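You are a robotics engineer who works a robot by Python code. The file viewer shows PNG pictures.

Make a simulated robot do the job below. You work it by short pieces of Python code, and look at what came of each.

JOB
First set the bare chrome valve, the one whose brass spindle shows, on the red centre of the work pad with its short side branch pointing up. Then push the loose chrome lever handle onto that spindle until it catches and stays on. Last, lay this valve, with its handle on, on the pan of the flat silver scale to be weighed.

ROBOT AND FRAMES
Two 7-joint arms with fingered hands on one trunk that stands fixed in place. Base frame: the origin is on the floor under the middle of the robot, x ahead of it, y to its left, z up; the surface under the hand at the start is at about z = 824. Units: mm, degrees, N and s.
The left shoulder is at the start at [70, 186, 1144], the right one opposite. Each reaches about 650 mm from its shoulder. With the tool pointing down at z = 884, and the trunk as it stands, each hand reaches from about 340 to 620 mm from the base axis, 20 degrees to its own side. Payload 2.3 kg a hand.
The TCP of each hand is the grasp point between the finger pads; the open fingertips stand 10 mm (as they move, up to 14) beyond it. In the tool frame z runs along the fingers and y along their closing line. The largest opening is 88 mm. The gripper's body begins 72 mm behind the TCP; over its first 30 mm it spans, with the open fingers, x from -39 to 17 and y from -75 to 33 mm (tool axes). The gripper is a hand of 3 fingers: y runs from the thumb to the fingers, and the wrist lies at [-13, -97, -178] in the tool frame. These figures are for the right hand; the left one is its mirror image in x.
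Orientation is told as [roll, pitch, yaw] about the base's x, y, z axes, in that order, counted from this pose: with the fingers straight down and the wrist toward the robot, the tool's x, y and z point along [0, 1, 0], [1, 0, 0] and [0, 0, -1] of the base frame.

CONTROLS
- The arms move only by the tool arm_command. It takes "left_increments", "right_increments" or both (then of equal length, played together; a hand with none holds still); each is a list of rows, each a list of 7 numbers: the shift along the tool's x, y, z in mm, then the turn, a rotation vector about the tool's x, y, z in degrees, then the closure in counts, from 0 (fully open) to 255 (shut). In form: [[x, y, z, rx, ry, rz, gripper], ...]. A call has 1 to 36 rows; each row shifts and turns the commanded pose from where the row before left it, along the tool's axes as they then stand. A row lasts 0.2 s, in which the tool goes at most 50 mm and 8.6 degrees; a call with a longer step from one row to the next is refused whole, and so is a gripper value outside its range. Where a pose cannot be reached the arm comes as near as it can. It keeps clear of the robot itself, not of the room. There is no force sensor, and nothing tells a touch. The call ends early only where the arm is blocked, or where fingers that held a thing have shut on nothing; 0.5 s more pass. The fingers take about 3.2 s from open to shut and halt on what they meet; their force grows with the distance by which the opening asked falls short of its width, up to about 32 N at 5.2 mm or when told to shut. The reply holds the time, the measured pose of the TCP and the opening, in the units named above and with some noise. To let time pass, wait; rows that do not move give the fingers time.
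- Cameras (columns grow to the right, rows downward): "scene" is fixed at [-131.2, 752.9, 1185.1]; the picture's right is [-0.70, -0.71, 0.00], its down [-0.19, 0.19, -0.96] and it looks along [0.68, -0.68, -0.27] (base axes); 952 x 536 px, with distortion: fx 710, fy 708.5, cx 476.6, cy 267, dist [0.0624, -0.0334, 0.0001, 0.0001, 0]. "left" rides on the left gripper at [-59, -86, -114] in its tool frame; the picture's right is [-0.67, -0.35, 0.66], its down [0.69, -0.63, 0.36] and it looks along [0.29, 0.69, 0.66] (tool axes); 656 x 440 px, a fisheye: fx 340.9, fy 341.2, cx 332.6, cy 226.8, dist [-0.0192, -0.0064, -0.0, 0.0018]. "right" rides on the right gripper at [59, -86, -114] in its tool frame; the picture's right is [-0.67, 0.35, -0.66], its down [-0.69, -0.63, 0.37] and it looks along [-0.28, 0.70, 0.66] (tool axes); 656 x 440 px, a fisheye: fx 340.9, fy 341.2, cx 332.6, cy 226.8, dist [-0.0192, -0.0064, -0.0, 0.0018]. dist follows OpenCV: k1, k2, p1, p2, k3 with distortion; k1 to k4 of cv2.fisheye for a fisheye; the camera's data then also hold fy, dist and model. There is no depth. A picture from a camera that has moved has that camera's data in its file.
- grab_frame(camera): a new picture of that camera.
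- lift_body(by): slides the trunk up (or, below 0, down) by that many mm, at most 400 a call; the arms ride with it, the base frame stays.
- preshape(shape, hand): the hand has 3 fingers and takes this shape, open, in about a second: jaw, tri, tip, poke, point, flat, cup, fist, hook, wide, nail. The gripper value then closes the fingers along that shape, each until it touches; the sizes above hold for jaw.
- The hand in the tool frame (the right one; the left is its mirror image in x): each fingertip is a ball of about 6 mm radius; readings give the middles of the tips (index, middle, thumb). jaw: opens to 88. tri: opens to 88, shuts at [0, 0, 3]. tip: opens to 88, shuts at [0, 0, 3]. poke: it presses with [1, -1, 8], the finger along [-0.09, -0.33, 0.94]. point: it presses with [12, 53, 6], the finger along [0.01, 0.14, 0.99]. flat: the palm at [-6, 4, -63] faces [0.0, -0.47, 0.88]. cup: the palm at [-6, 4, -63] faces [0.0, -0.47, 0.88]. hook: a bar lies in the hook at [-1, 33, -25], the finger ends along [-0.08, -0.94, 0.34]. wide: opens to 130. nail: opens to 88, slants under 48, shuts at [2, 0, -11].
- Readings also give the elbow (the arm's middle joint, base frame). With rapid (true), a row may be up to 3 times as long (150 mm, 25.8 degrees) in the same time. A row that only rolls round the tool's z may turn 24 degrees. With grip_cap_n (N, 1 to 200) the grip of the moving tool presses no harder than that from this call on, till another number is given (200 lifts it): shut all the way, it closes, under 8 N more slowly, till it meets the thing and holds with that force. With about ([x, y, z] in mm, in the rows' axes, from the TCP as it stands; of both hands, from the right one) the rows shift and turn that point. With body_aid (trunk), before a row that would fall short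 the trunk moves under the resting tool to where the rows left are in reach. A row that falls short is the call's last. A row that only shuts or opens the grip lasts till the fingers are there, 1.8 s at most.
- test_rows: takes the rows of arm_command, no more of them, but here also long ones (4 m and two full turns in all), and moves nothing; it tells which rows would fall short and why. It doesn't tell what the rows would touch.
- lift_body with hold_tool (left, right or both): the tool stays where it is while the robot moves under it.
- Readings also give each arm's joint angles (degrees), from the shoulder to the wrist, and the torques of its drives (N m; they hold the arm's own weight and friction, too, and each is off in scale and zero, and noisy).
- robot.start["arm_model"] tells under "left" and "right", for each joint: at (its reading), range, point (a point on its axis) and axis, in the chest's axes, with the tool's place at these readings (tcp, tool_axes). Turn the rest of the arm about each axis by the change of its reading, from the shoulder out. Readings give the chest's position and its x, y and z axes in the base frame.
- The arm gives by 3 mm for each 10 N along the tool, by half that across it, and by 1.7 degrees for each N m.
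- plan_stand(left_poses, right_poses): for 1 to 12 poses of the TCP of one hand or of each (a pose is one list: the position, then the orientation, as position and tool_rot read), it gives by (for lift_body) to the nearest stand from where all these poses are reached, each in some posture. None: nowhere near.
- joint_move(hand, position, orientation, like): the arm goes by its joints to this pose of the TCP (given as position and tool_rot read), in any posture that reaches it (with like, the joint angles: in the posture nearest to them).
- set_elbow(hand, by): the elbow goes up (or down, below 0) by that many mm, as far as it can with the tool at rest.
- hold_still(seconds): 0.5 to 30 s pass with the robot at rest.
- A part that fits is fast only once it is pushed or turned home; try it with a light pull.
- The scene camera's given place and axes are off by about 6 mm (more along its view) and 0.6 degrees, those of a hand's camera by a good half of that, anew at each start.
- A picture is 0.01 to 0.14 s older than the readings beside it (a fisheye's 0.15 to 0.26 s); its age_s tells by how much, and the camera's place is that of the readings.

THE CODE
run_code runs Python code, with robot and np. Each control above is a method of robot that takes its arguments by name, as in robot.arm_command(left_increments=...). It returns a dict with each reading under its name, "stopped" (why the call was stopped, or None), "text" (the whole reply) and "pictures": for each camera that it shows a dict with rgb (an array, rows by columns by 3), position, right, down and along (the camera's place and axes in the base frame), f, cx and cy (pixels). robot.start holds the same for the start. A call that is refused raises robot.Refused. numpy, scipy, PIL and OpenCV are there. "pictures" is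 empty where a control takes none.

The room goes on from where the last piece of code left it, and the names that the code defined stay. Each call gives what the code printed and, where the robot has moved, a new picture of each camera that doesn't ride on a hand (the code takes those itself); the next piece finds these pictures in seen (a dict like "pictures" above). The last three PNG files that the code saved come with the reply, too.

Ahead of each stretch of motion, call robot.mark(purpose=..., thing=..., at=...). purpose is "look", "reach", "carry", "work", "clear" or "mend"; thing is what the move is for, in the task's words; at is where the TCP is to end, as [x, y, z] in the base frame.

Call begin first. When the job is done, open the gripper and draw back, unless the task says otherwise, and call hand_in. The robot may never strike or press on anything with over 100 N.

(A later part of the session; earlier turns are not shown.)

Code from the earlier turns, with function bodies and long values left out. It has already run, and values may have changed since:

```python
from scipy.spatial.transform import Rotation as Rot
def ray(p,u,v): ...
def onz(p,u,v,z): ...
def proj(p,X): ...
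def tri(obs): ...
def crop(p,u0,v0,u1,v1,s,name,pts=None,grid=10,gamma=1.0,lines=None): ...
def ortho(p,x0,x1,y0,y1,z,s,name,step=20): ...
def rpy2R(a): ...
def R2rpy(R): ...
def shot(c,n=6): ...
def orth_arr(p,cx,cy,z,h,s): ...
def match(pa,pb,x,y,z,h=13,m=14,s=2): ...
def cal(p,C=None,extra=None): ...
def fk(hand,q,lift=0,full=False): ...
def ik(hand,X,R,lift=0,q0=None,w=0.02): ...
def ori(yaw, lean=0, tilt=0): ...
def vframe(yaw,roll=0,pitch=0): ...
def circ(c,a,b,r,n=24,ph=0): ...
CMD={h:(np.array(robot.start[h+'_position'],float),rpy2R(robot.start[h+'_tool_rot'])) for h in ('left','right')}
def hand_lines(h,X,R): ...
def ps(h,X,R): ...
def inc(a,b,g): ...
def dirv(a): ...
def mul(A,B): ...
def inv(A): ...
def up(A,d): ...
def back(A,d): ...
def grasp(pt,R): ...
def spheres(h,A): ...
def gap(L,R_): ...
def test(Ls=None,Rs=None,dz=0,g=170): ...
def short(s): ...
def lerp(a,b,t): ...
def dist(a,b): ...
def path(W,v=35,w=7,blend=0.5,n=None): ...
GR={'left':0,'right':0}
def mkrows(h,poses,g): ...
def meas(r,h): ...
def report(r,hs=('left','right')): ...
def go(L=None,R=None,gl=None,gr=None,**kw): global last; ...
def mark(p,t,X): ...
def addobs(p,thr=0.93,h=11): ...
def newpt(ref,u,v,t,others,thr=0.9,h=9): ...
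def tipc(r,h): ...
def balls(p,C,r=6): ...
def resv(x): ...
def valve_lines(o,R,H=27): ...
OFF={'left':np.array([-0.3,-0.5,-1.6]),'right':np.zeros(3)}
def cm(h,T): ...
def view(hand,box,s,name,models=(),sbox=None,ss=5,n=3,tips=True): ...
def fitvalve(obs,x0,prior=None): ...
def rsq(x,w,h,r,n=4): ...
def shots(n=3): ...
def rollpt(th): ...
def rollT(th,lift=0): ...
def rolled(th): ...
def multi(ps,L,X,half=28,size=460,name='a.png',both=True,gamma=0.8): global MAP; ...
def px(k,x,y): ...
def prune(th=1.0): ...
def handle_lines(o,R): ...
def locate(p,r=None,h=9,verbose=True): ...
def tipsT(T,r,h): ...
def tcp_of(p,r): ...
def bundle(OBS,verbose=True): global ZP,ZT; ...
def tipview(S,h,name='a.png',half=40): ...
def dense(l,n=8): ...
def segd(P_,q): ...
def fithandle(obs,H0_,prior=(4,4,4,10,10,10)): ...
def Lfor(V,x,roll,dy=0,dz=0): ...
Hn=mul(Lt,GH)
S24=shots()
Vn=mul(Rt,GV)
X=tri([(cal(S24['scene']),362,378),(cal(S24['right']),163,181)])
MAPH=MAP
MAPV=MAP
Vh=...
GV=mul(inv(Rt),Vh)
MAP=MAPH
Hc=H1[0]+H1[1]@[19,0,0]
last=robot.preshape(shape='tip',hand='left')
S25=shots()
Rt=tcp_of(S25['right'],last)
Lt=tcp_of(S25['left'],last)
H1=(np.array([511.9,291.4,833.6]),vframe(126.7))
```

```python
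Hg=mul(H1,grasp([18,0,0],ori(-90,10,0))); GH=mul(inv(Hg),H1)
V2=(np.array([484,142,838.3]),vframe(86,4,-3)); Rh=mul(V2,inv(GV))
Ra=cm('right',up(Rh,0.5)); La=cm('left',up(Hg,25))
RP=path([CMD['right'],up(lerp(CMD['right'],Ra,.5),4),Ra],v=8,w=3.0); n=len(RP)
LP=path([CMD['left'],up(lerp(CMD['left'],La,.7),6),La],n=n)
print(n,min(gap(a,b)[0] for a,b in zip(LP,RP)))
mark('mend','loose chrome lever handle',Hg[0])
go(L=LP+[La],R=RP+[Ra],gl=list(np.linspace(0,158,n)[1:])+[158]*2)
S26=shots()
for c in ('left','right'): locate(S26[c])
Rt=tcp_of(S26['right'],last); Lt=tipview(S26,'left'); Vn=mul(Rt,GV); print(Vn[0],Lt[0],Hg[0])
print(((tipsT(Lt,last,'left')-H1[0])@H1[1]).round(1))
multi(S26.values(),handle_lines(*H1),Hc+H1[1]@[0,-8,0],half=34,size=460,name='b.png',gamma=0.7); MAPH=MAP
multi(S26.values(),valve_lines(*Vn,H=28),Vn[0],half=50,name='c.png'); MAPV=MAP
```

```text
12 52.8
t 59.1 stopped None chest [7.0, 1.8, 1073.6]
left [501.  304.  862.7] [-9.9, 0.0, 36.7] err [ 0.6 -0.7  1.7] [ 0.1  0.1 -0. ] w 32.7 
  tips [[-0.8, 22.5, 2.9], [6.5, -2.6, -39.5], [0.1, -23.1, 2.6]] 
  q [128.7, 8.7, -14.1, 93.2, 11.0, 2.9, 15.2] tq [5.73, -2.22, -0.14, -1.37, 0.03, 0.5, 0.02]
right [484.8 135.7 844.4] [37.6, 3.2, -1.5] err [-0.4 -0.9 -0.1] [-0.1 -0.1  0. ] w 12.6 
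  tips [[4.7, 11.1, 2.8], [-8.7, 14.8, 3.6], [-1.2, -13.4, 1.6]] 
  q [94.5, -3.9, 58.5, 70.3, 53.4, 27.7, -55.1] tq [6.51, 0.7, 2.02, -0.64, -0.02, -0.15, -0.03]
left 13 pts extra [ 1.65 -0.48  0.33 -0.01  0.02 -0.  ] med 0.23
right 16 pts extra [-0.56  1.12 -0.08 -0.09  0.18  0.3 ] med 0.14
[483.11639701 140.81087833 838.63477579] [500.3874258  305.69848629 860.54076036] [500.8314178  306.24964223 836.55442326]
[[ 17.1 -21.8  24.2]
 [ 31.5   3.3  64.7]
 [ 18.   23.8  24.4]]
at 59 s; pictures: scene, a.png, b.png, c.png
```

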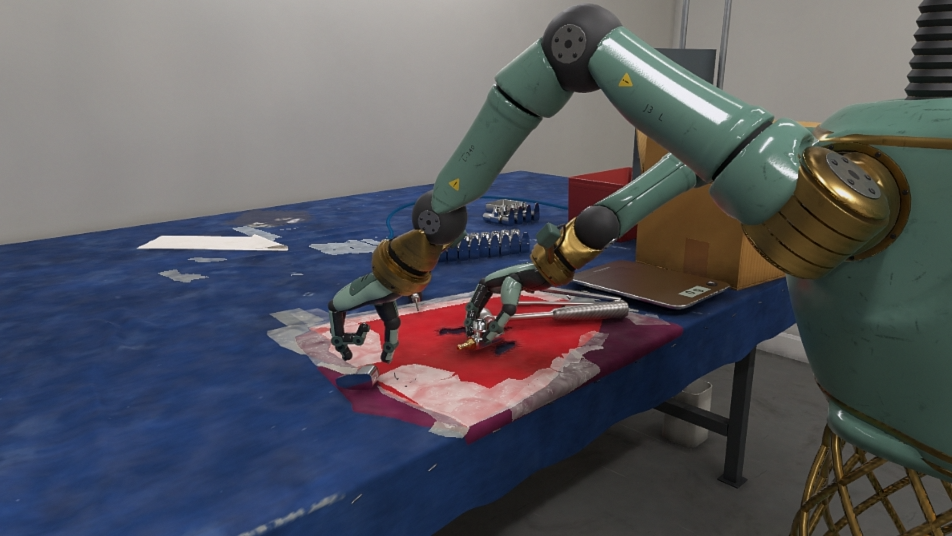

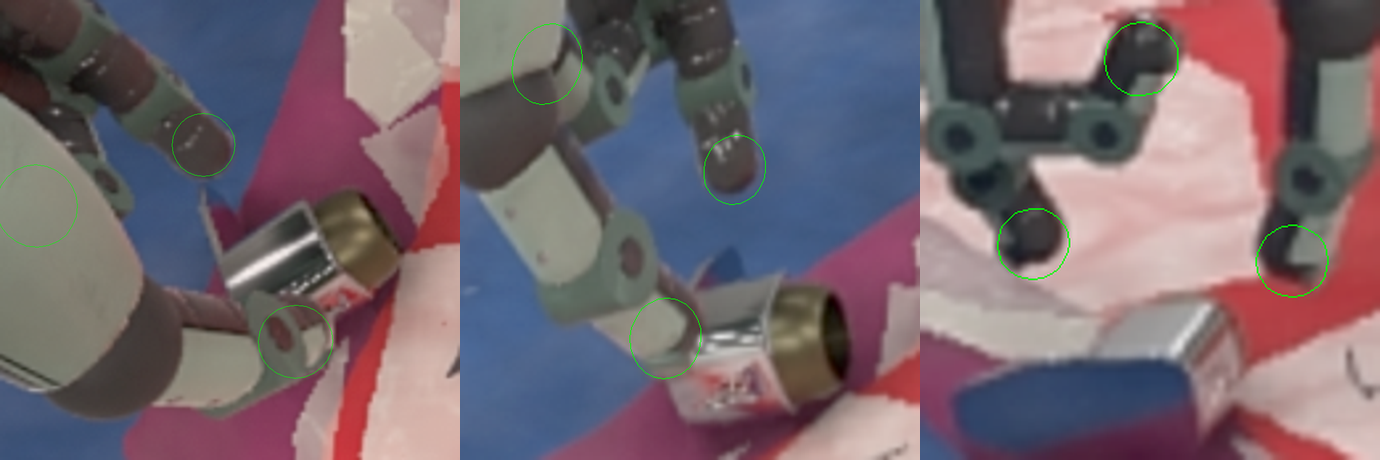

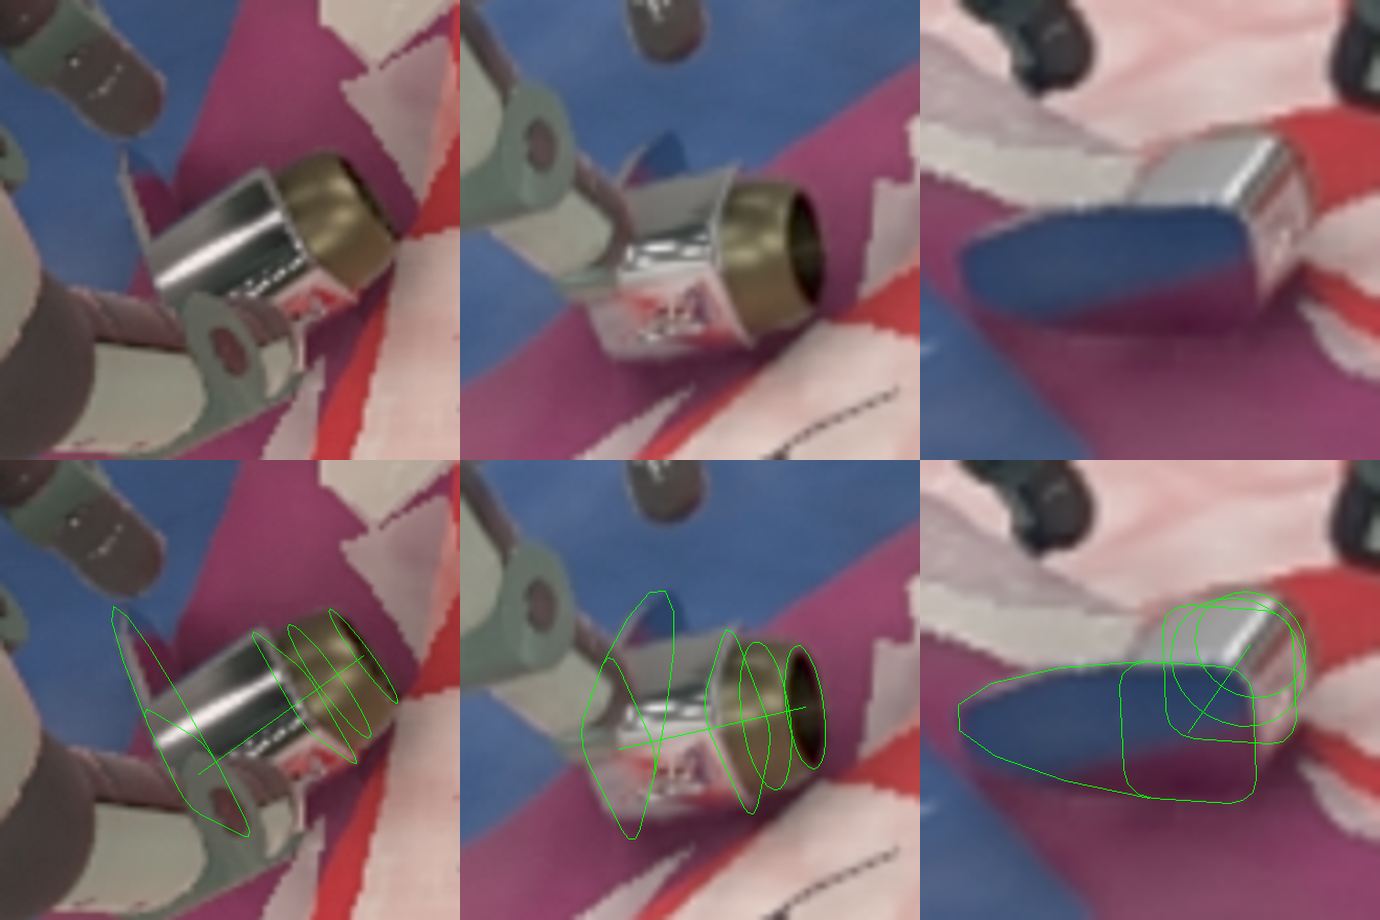

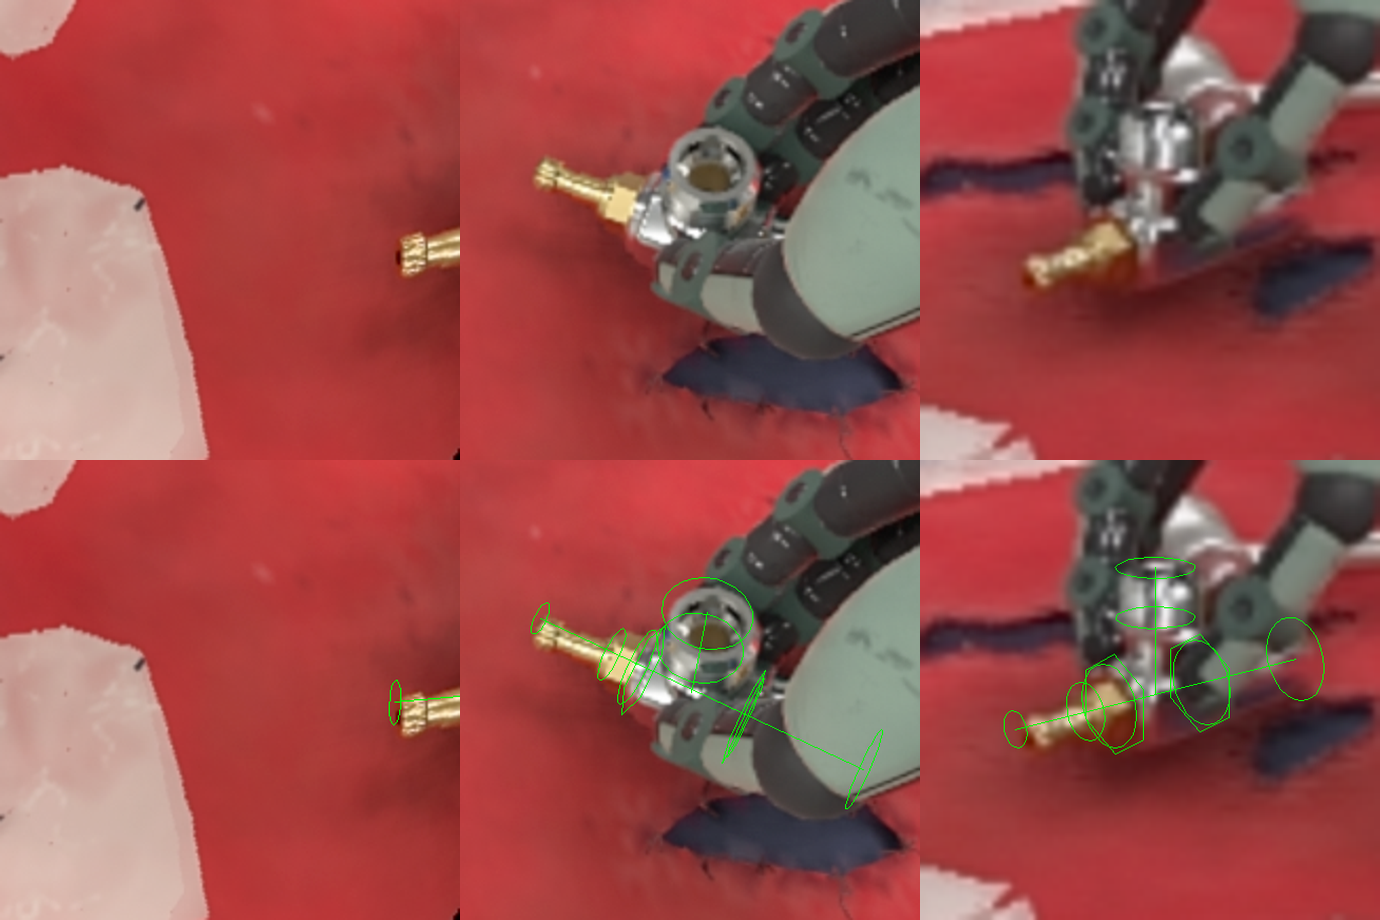

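```python
T=up(CMD['left'],H1[1]@[0.2,-1.0,-24.0])
mark('mend','loose chrome lever handle',Hg[0])
pp=path([CMD['left'],T],v=8)
go(L=pp,gl=168)
S27=shots(2); locate(S27['left']); Lt=tcp_of(S27['left'],last); tp=(tipsT(Lt,last,'left')-H1[0])@H1[1]; print(tp.round(1))
e=np.array([17.7,0,0.2])-tp[[0,2]].mean(0); print(e)
assert np.abs(e).max()<3
T=up(T,H1[1]@e*0.8)
go(L=[T]*7,gl=[182,192,255,255,255,255,255],grip_cap_n=12)
S27=shots()
for c in ('left','right'): locate(S27[c])
Lt=tcp_of(S27['left'],last); print(((tipsT(Lt,last,'left')-H1[0])@H1[1]).round(1)); report(last,['right'])
multi(S27.values(),handle_lines(*H1),Hc+H1[1]@[0,-8,0],half=34,size=460,name='b.png',gamma=0.7); MAPH=MAP
multi(S27.values(),valve_lines(*Vn,H=28),Vn[0],half=50,name='c.png'); MAPV=MAP
```

```text
t 60.6 stopped None chest [7.2, 1.8, 1073.5]
left [500.1 306.2 836.9] [-10.0, -0.1, 36.6] err [-1.   0.8 -0.1] [ 0.1 -0.1 -0.1] w 30.4 
  tips [[-1.1, 21.5, 3.2], [8.3, -2.6, -38.4], [0.1, -21.3, 3.1]] 
  q [123.9, 10.2, -12.7, 91.6, 10.8, 6.3, 15.1] tq [5.8, -1.49, 0.01, -1.31, 0.05, 0.52, 0.04]
left 11 pts extra [ 0.2  -1.86 -0.79  0.   -0.11 -0.01] med 0.21
[[ 16.6 -22.2   1.7]
 [ 33.1   2.   41. ]
 [ 17.9  20.6   1.5]]
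[ 0.45103053  0.80882927 -1.40490001]
t 62.6 stopped None chest [7.3, 1.9, 1073.5]
left [500.1 304.6 835.4] [-10.0, -0.1, 36.7] err [-0.3 -0.7 -0.5] [ 0.1 -0.1 -0. ] w 19.9 
  tips [[-1.2, 12.7, 2.9], [6.5, -3.2, -48.7], [0.2, -14.3, 2.2]] 
  q [123.9, 10.3, -12.7, 91.7, 10.7, 6.6, 15.0] tq [6.0, -1.51, -0.09, -1.32, 0.02, 0.53, 0.01]
left 12 pts extra [ 2.37 -1.17  0.92  0.07  0.    0.07] med 0.17
right 16 pts extra [-0.62  1.22 -0.15 -0.09  0.07  0.18] med 0.17
[[ 17.1 -12.9  -0.7]
 [ 33.6   3.1  48.7]
 [ 18.6  14.1  -0.4]]
t 62.6 stopped None chest [7.3, 1.9, 1073.5]
right [484.9 135.6 843.9] [37.6, 3.2, -1.5] err [-0.3 -1.  -0.6] [-0.1 -0.1  0. ] w 12.5 
  tips [[4.7, 11.1, 2.8], [-8.8, 12.7, 2.9], [1.4, -13.8, 2.5]] 
  q [94.5, -3.9, 58.5, 70.4, 53.2, 27.7, -55.0] tq [6.84, 0.53, 2.69, -0.94, -0.21, -0.21, 0.04]
at 63 s; pictures: scene, b.png, c.png
```

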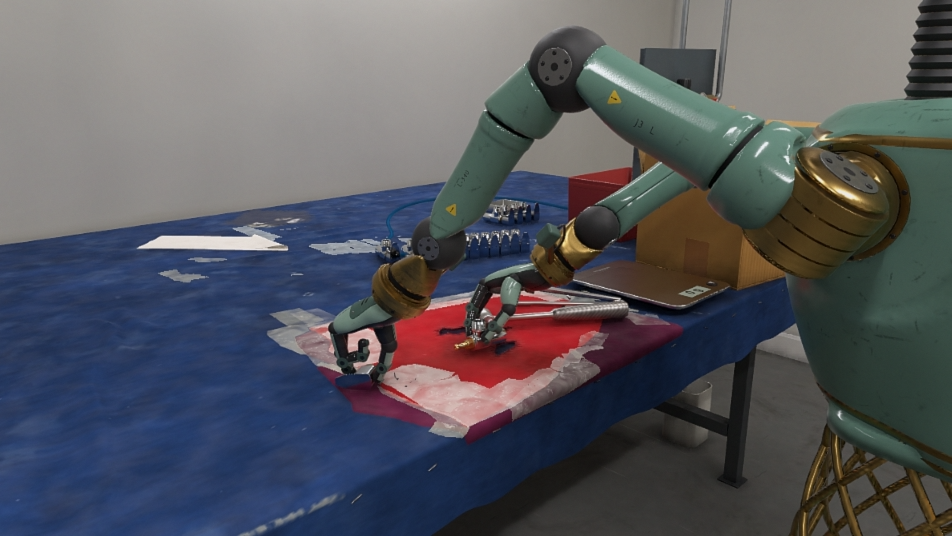

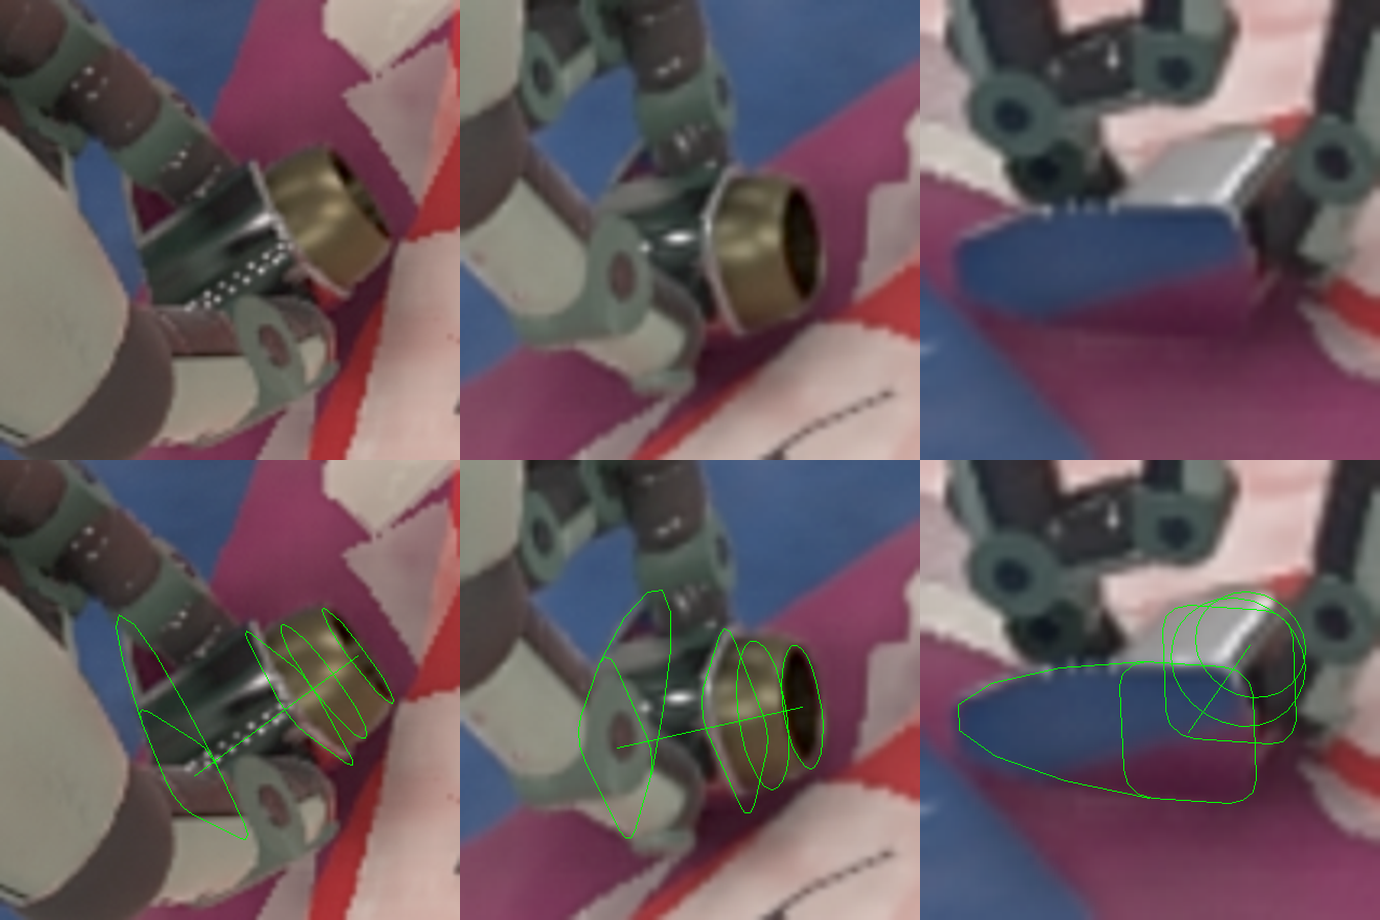

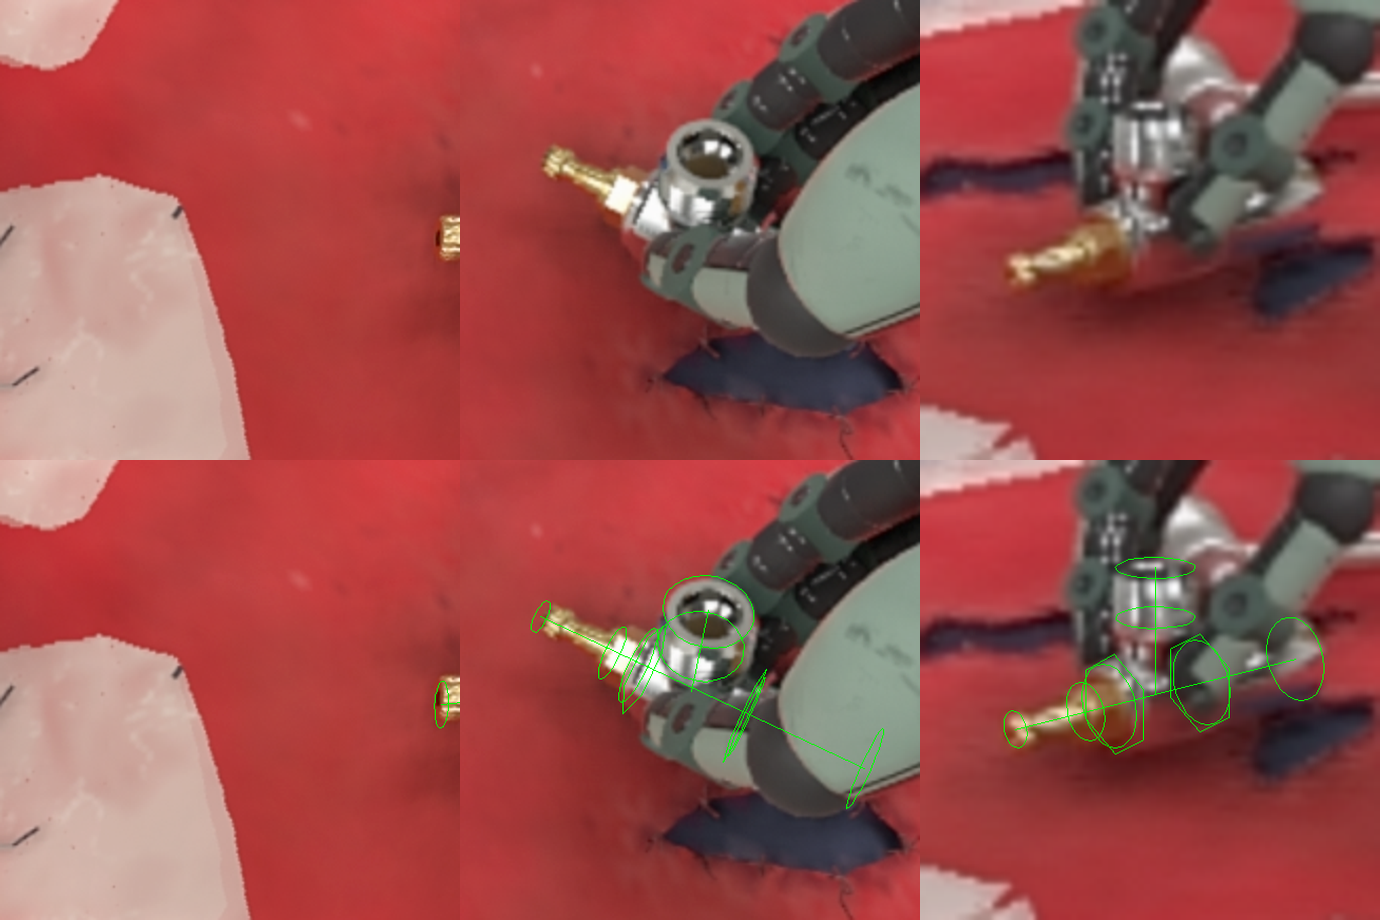

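```python
GH=mul(inv(Lt),(H1[0]+H1[1]@[-0.4,-0.2,0],H1[1]))
OFF['left']=np.array([0.2,0.9,0.2])
Vn=(np.array([483.3,140.3,837.8]),vframe(86,3,-2))
La=cm('left',Lfor(Vn,51,-14,dz=3)); Ra=up(CMD['right'],-2.3)
LP=path([CMD['left'],up(CMD['left'],24),up(lerp(CMD['left'],La,.85),11),La],v=15,w=4.5,blend=0.3); n=len(LP)
RP=path([CMD['right'],Ra],n=5)+[Ra]*(n-5)
print(n,min(gap(a,b)[0] for a,b in zip(LP,RP)));print(np.array([a[0] for a in LP]).round(0).T)
mark('carry','loose chrome lever handle',La[0])
go(L=LP+[La]*2,R=RP+[Ra]*2)
def look(half=48,x=30):
    global Rt,Lt,Hn
    S=shots()
    for c in ('left','right'): locate(S[c])
    Rt=tcp_of(S['right'],last); Lt=tcp_of(S['left'],last); Hn=mul(Lt,GH)
    L=handle_lines(*Hn)+valve_lines(*Vn,H=28); X=Vn[0]+Vn[1]@[x,0,5]
    multi(S.values(),L,X,half=half,size=600,name='b.png',gamma=0.7)
    return S
S28=look(52,36)
```

```text
13 32.8
[[500. 500. 499. 498. 497. 495. 494. 493. 491. 490. 489. 488. 488.]
 [305. 305. 296. 286. 277. 267. 257. 248. 238. 229. 219. 212. 209.]
 [842. 853. 858. 859. 858. 857. 857. 856. 855. 854. 851. 847. 845.]]
t 65.9 stopped None chest [5.1, 2.5, 1073.4]
left [488.1 209.9 845.8] [-7.9, -14.3, -4.7] err [0.6 0.7 0.9] [-0.  -0.2 -0.1] w 19.4 
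  tips [[-1.2, 12.7, 2.9], [7.3, -2.2, -48.8], [-2.4, -14.2, 2.0]] 
  q [126.7, 26.6, 4.2, 107.1, -24.5, 27.9, -3.8] tq [5.89, -2.29, 1.1, -0.74, 0.04, 0.71, -0.01]
right [482.9 135.8 843.6] [37.6, 3.2, -1.5] err [-2.3 -0.8  1.4] [-0.1 -0.1  0. ] w 12.6 
  tips [[4.7, 11.1, 2.8], [-8.8, 12.7, 2.9], [1.4, -13.8, 2.5]] 
  q [94.2, -3.8, 58.4, 70.2, 53.1, 27.5, -55.0] tq [5.38, 1.0, 1.37, -0.38, -0.02, 0.16, -0.05]
left 10 pts extra [-1.08 -1.76 -0.26 -0.31  0.26 -0.17] med 0.2
right 12 pts extra [-0.71  1.1   1.35 -0.03 -0.05  0.07] med 0.16
at 66 s; pictures: scene, b.png
```

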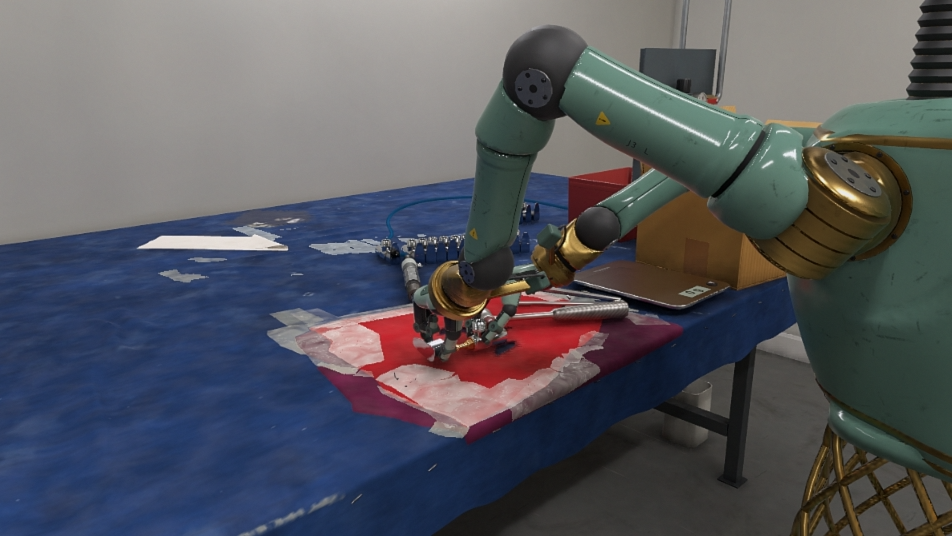

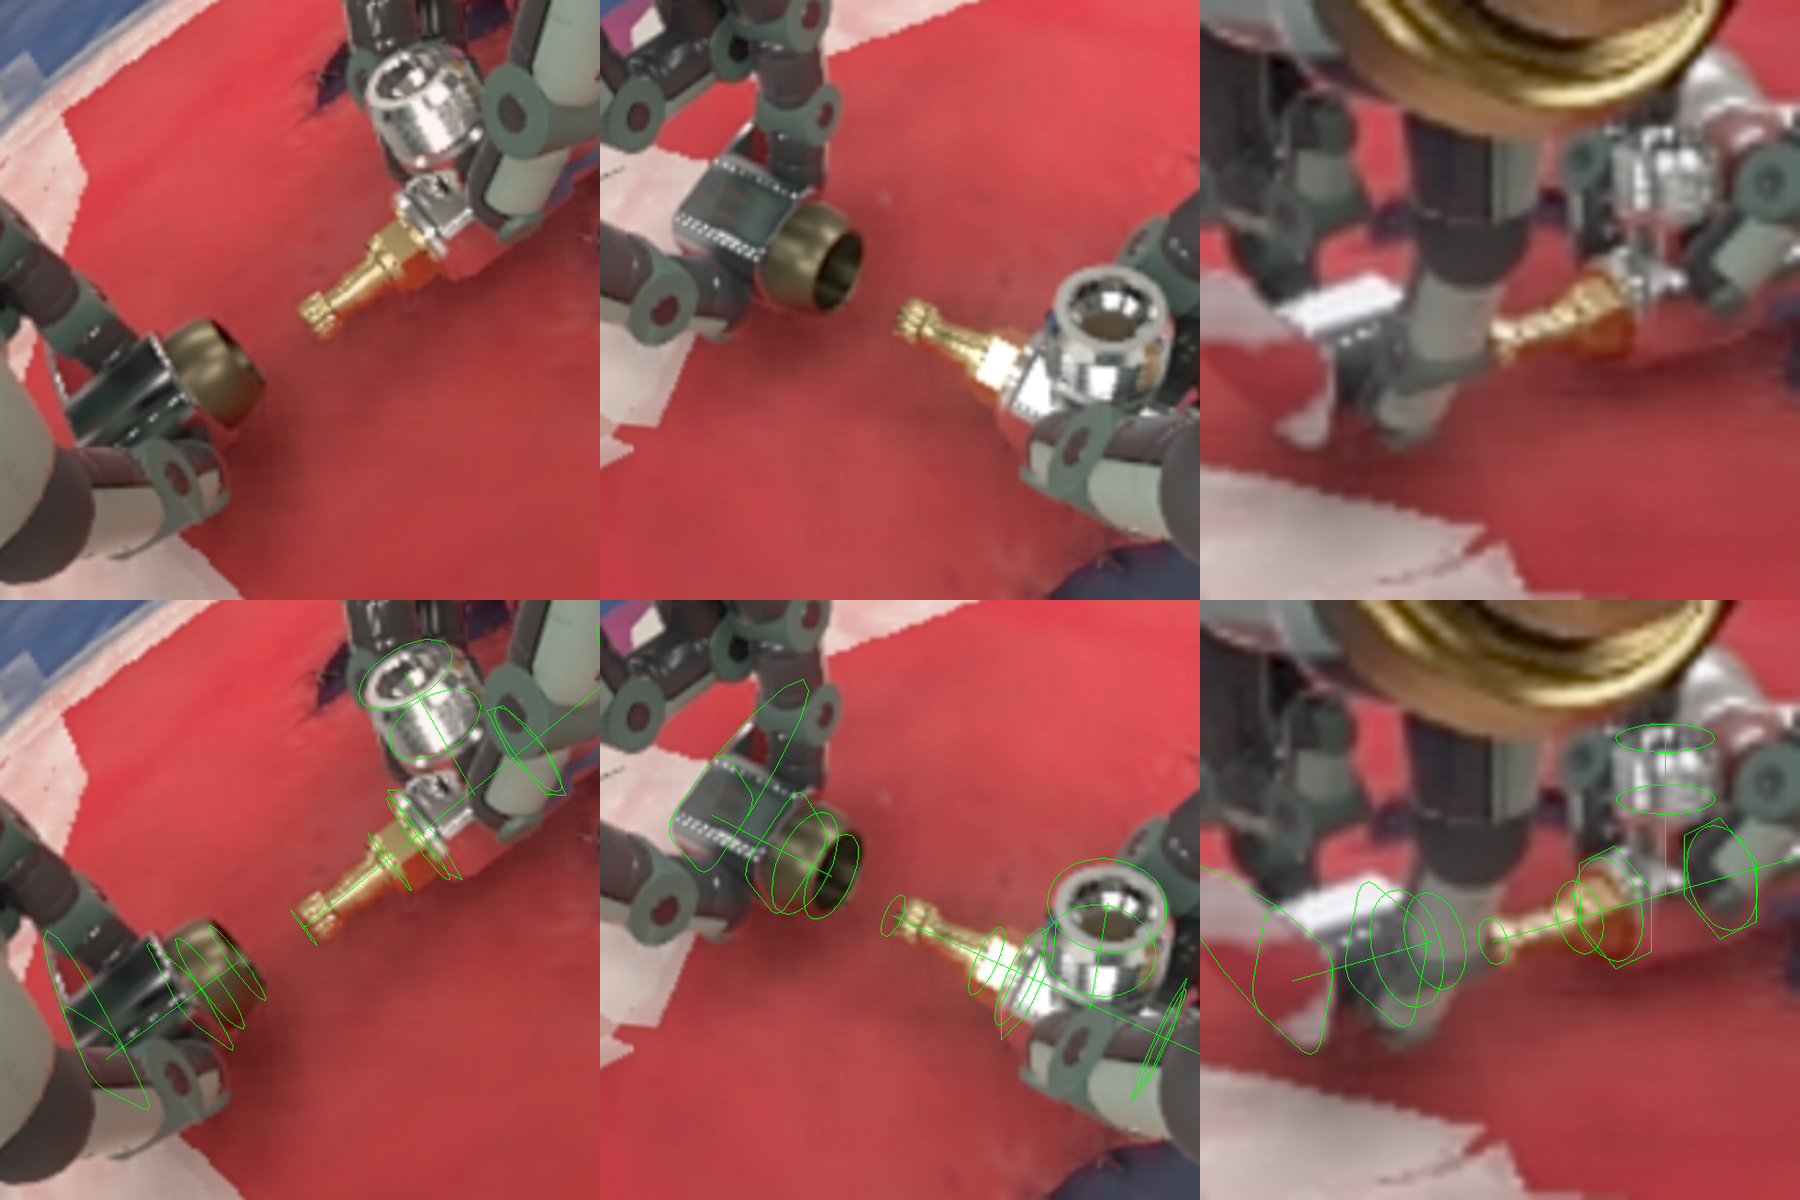

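```python
Vn=fitvalve([px('tip',307,327),px('top',412,76),px('tip',900,316),px('top',1112,309),px('top',1664,135),px('tip',1495,343),px([17,0,0],405,255),px([17,0,0],1003,363),px([17,0,0],1598,312)],[483,140,837.7,86,3,-1],[20,20,.6,20,20,20])
Hh_=fithandle([px('mouth',838,270),px('mouth',243,355)]+[px('back',*a) for a in ((1250,288),(1300,325),(1330,360),(1328,420),(1310,446),(1270,430),(1230,390),(675,220),(700,182),(730,148),(750,125),(50,345),(58,385),(70,425))]+[px('front',*a) for a in ((152,338),(172,378),(195,408),(812,190),(775,228),(760,262))],Hn)
def rel(H,V):
    a=Rot.from_matrix(V[1]).as_euler('ZYX',degrees=True); T=mul(inv((V[0],vframe(a[0],0,a[1]))),H); return T[0].round(1),Rot.from_matrix(T[1]).as_euler('ZYX',degrees=True).round(1)
print(rel(Hh_,Vn),rel(Hn,Vn))
multi(S28.values(),handle_lines(*Hh_)+valve_lines(*Vn,H=28)+[np.array([Vn[0],Vn[0]+Vn[1][:,0]*85])],Vn[0]+Vn[1]@[47,0,3],half=40,size=600,name='b.png',gamma=0.7)
```

```text
valve [483.76 139.9  837.07  85.96   1.49  -2.5 ] [ 0.1 -0.7 -0.6 -0.7 -0.5  0.2 -0.5  0.1  0.6  0.8 -0.1 -0.2 -1.  -1.   0.1  1.7 -1.   0.6]
handle [488.   190.48 842.62] [88.7 -2.6 -8.1] [ 1.7  2.4 -3.3  0.2  0.6  0.7  1.   0.4  0.1  1.1  0.5  0.5  0.2  0.4  0.1  0.1  0.4  1.3  0.1  0.2  0.5  0.2  0.2  1.1]
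(array([50.9, -0.7,  3.3]), array([ 2.7, -0.1, -8. ])) (array([51.8,  0.8,  3.4]), array([  0. ,   0.7, -13.8]))
at 66 s; pictures: b.png
```

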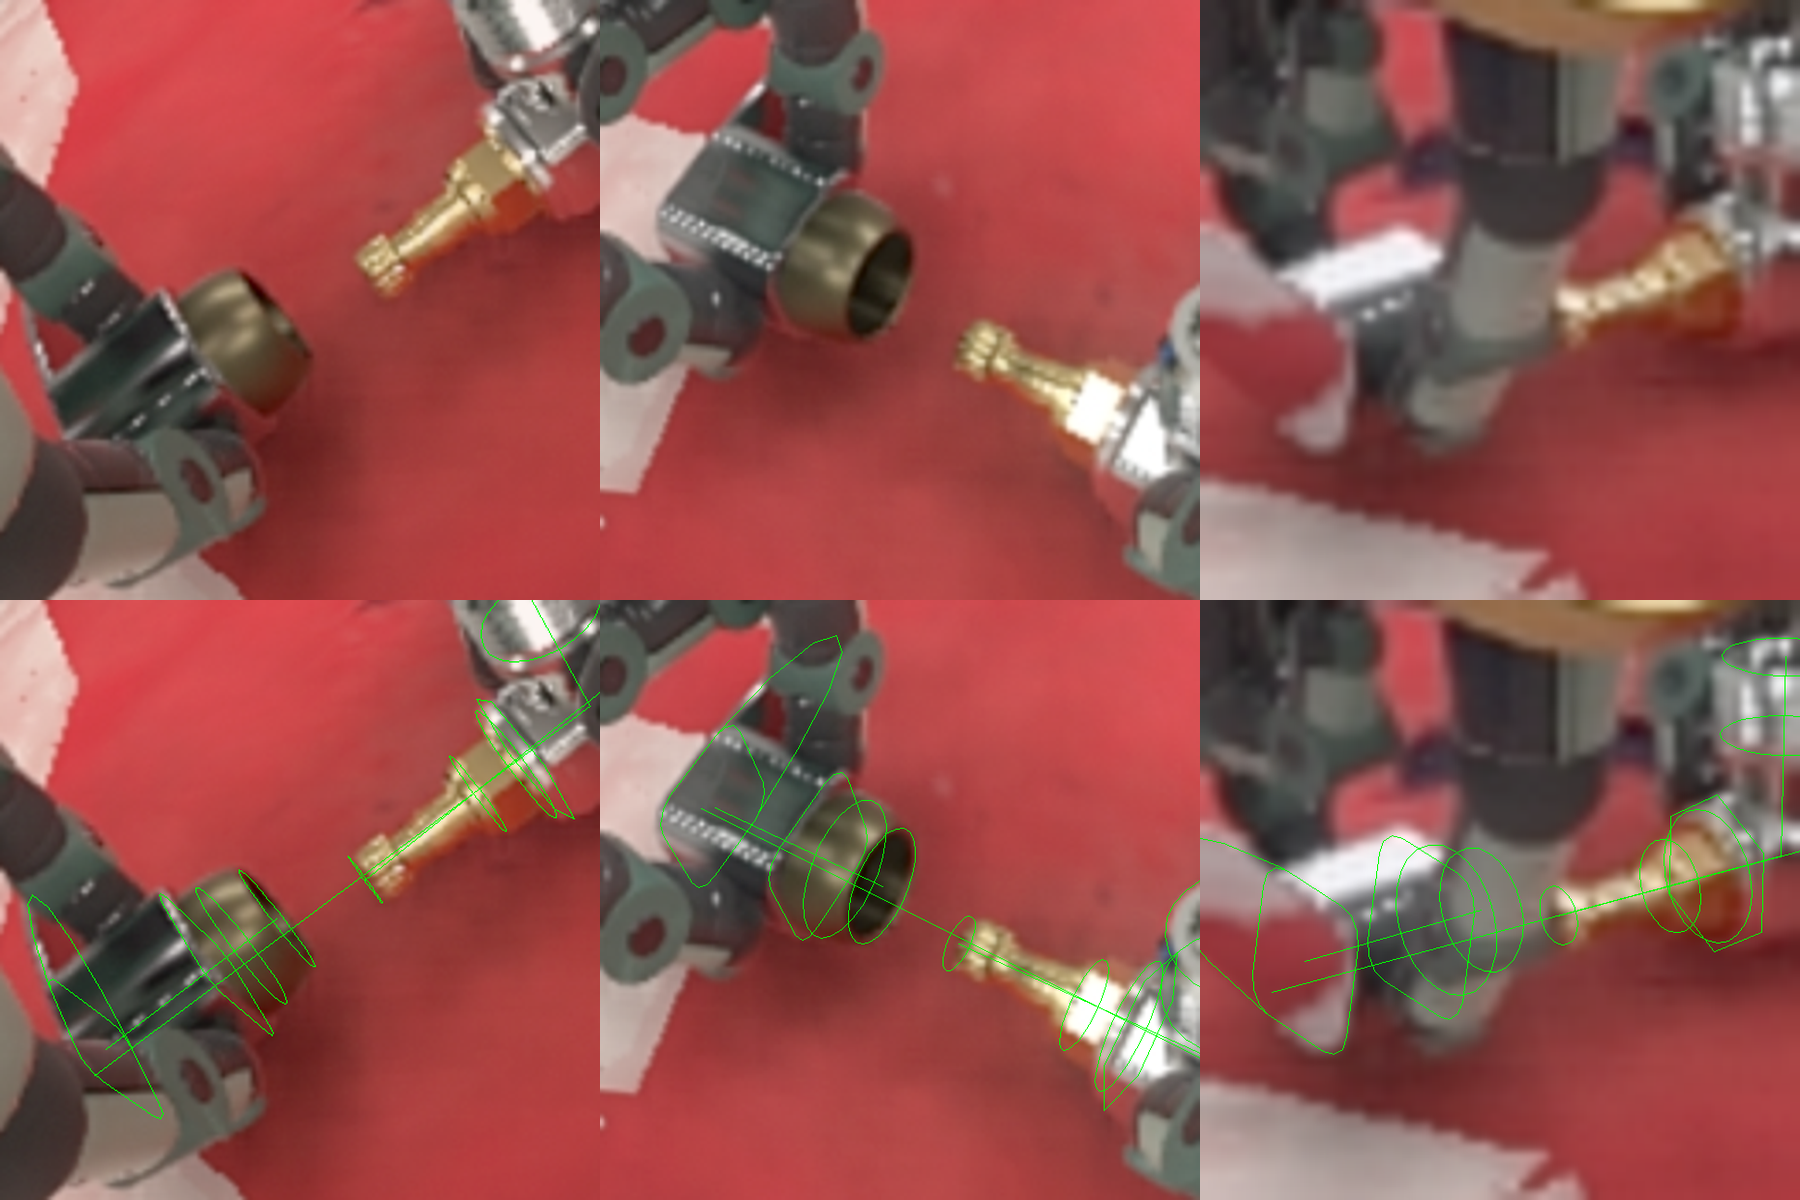

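```python
GH=mul(inv(Lt),Hh_); OFF['left']=Lt[0]-CMD['left'][0]
Vi=(Vn[0],Vn[1])
def Lx(x,dy=0.2,dz=0.1): return cm('left',Lfor(Vi,x,-8.5,dy,dz))
print(gap(Lx(8),Rt),R2rpy(Lx(40)[1]))
mark('work','loose chrome lever handle',Lx(13)[0])
go(L=path([CMD['left'],Lx(42),Lx(31)],v=4,w=2)+[Lx(31)])
report(last,['right'])
S29=look(45,30); print(rel(Hn,Vn))
```

```text
(np.float64(19.2), [18, 18]) [ -8.22120394 -14.34994229  -7.23952143]
t 67.7 stopped None chest [5.1, 2.3, 1073.4]
left [486.5 189.6 841.5] [-8.0, -14.2, -7.2] err [0.3 0.1 0.8] [0.2 0.1 0.1] w 19.4 
  tips [[-1.2, 12.7, 2.9], [7.3, -2.2, -48.8], [-0.5, -14.0, 1.6]] 
  q [124.9, 24.8, 6.1, 107.5, -24.5, 29.2, -4.2] tq [5.15, -1.75, 1.28, -0.81, -0.06, 0.67, 0.03]
t 67.7 stopped None chest [5.1, 2.3, 1073.4]
right [482.9 135.8 843.6] [37.6, 3.2, -1.5] err [-2.3 -0.8  1.4] [-0.1 -0.1  0. ] w 12.5 
  tips [[4.7, 11.1, 2.8], [-8.8, 12.7, 2.9], [1.4, -13.8, 2.5]] 
  q [94.2, -3.8, 58.4, 70.2, 53.1, 27.5, -55.0] tq [5.13, 0.79, 1.24, -0.69, -0.04, 0.23, -0.03]
left 9 pts extra [ 0.63 -0.18 -0.29 -0.06  0.01  0.07] med 0.11
right 11 pts extra [-0.75  1.02  1.26 -0.05 -0.06  0.06] med 0.09
(array([32. ,  1.1, -1.3]), array([ 0.1, -0.3, -8.3]))
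at 68 s; pictures: scene, b.png
```

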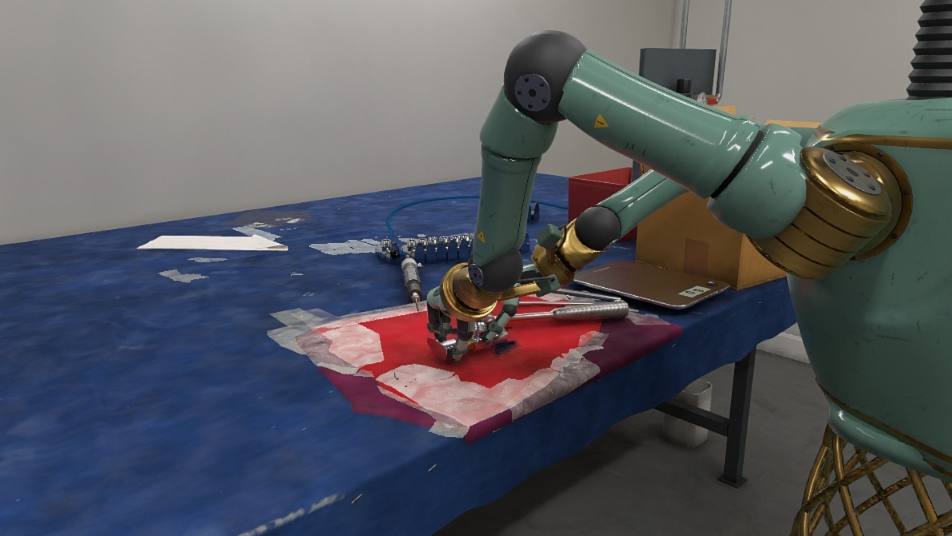

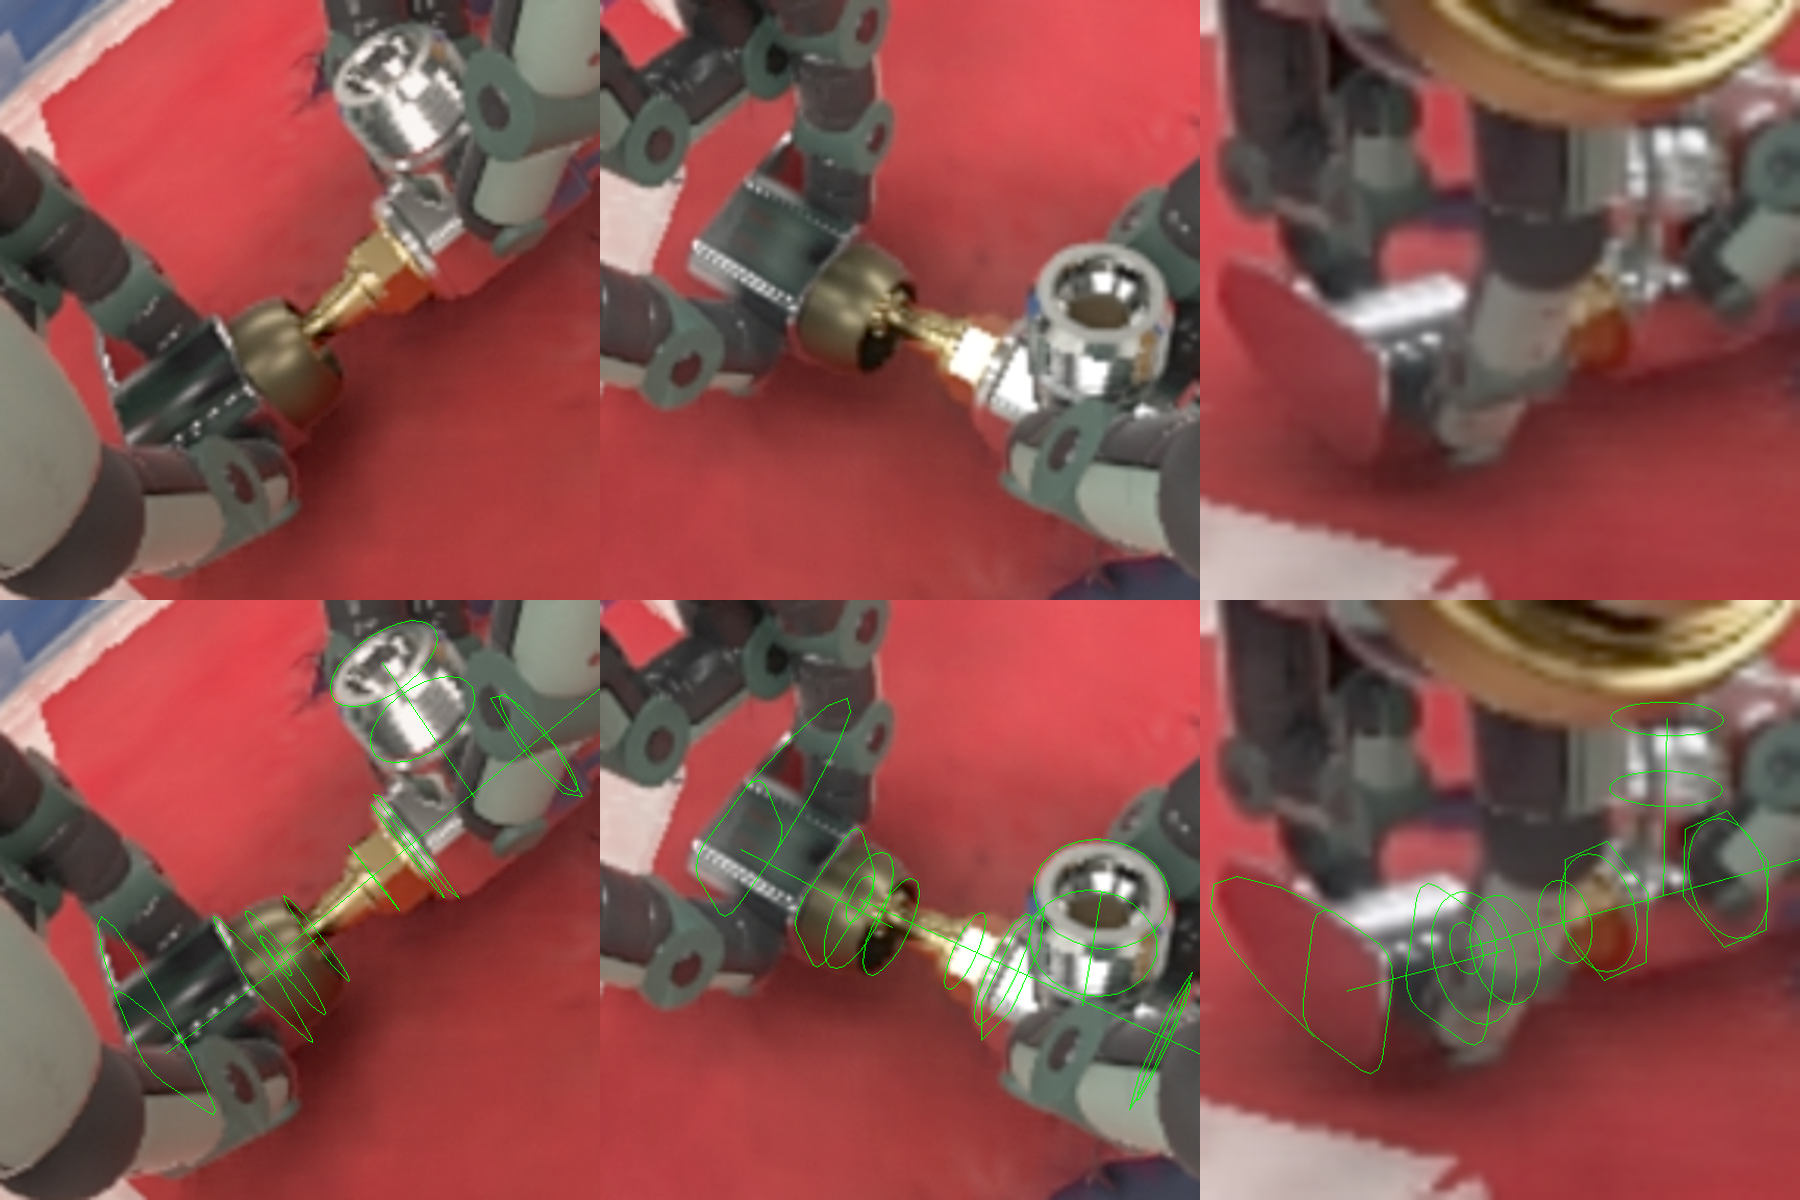

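```python
go(L=path([CMD['left'],Lx(28,-0.3,0.6),Lx(18,-0.3,0.6)],v=3)+[Lx(18,-0.3,0.6)],grip_cap_n=16)
report(last,['right'])
S30=look(42,22); print(rel(Hn,Vn))
```

```text
t 69.5 stopped None chest [5.4, 1.4, 1072.7]
left [487.3 176.8 841.7] [-8.0, -14.2, -7.2] err [1.5 0.3 1.1] [0.2 0.1 0.1] w 17.7 
  tips [[-1.1, 13.3, 3.1], [7.3, -2.2, -48.8], [-0.8, -14.4, 1.8]] 
  q [124.6, 21.9, 6.7, 107.9, -21.6, 30.4, -4.0] tq [5.84, -2.51, 2.26, -0.64, -0.24, 0.94, 0.09]
t 69.5 stopped None chest [5.4, 1.4, 1072.7]
right [483.9 134.9 843.4] [37.6, 3.2, -1.6] err [-1.3 -1.7  1.2] [-0.1 -0.1 -0.1] w 12.5 
  tips [[4.7, 11.1, 2.8], [-8.8, 12.7, 2.9], [1.4, -13.8, 2.5]] 
  q [94.4, -3.8, 58.4, 70.3, 53.2, 27.6, -55.0] tq [5.0, -0.92, 1.96, -0.3, 0.03, -0.32, -0.06]
left 7 pts extra [ 1.65  0.5   0.2  -0.01  0.01  0.01] med 0.11
right 5 pts extra [-0.54  1.88  1.38 -0.16 -0.09  0.01] med 0.29
(array([18.1, -1.1,  0. ]), array([ 0.1, -0.2, -8.3]))
at 70 s; pictures: scene, b.png
```

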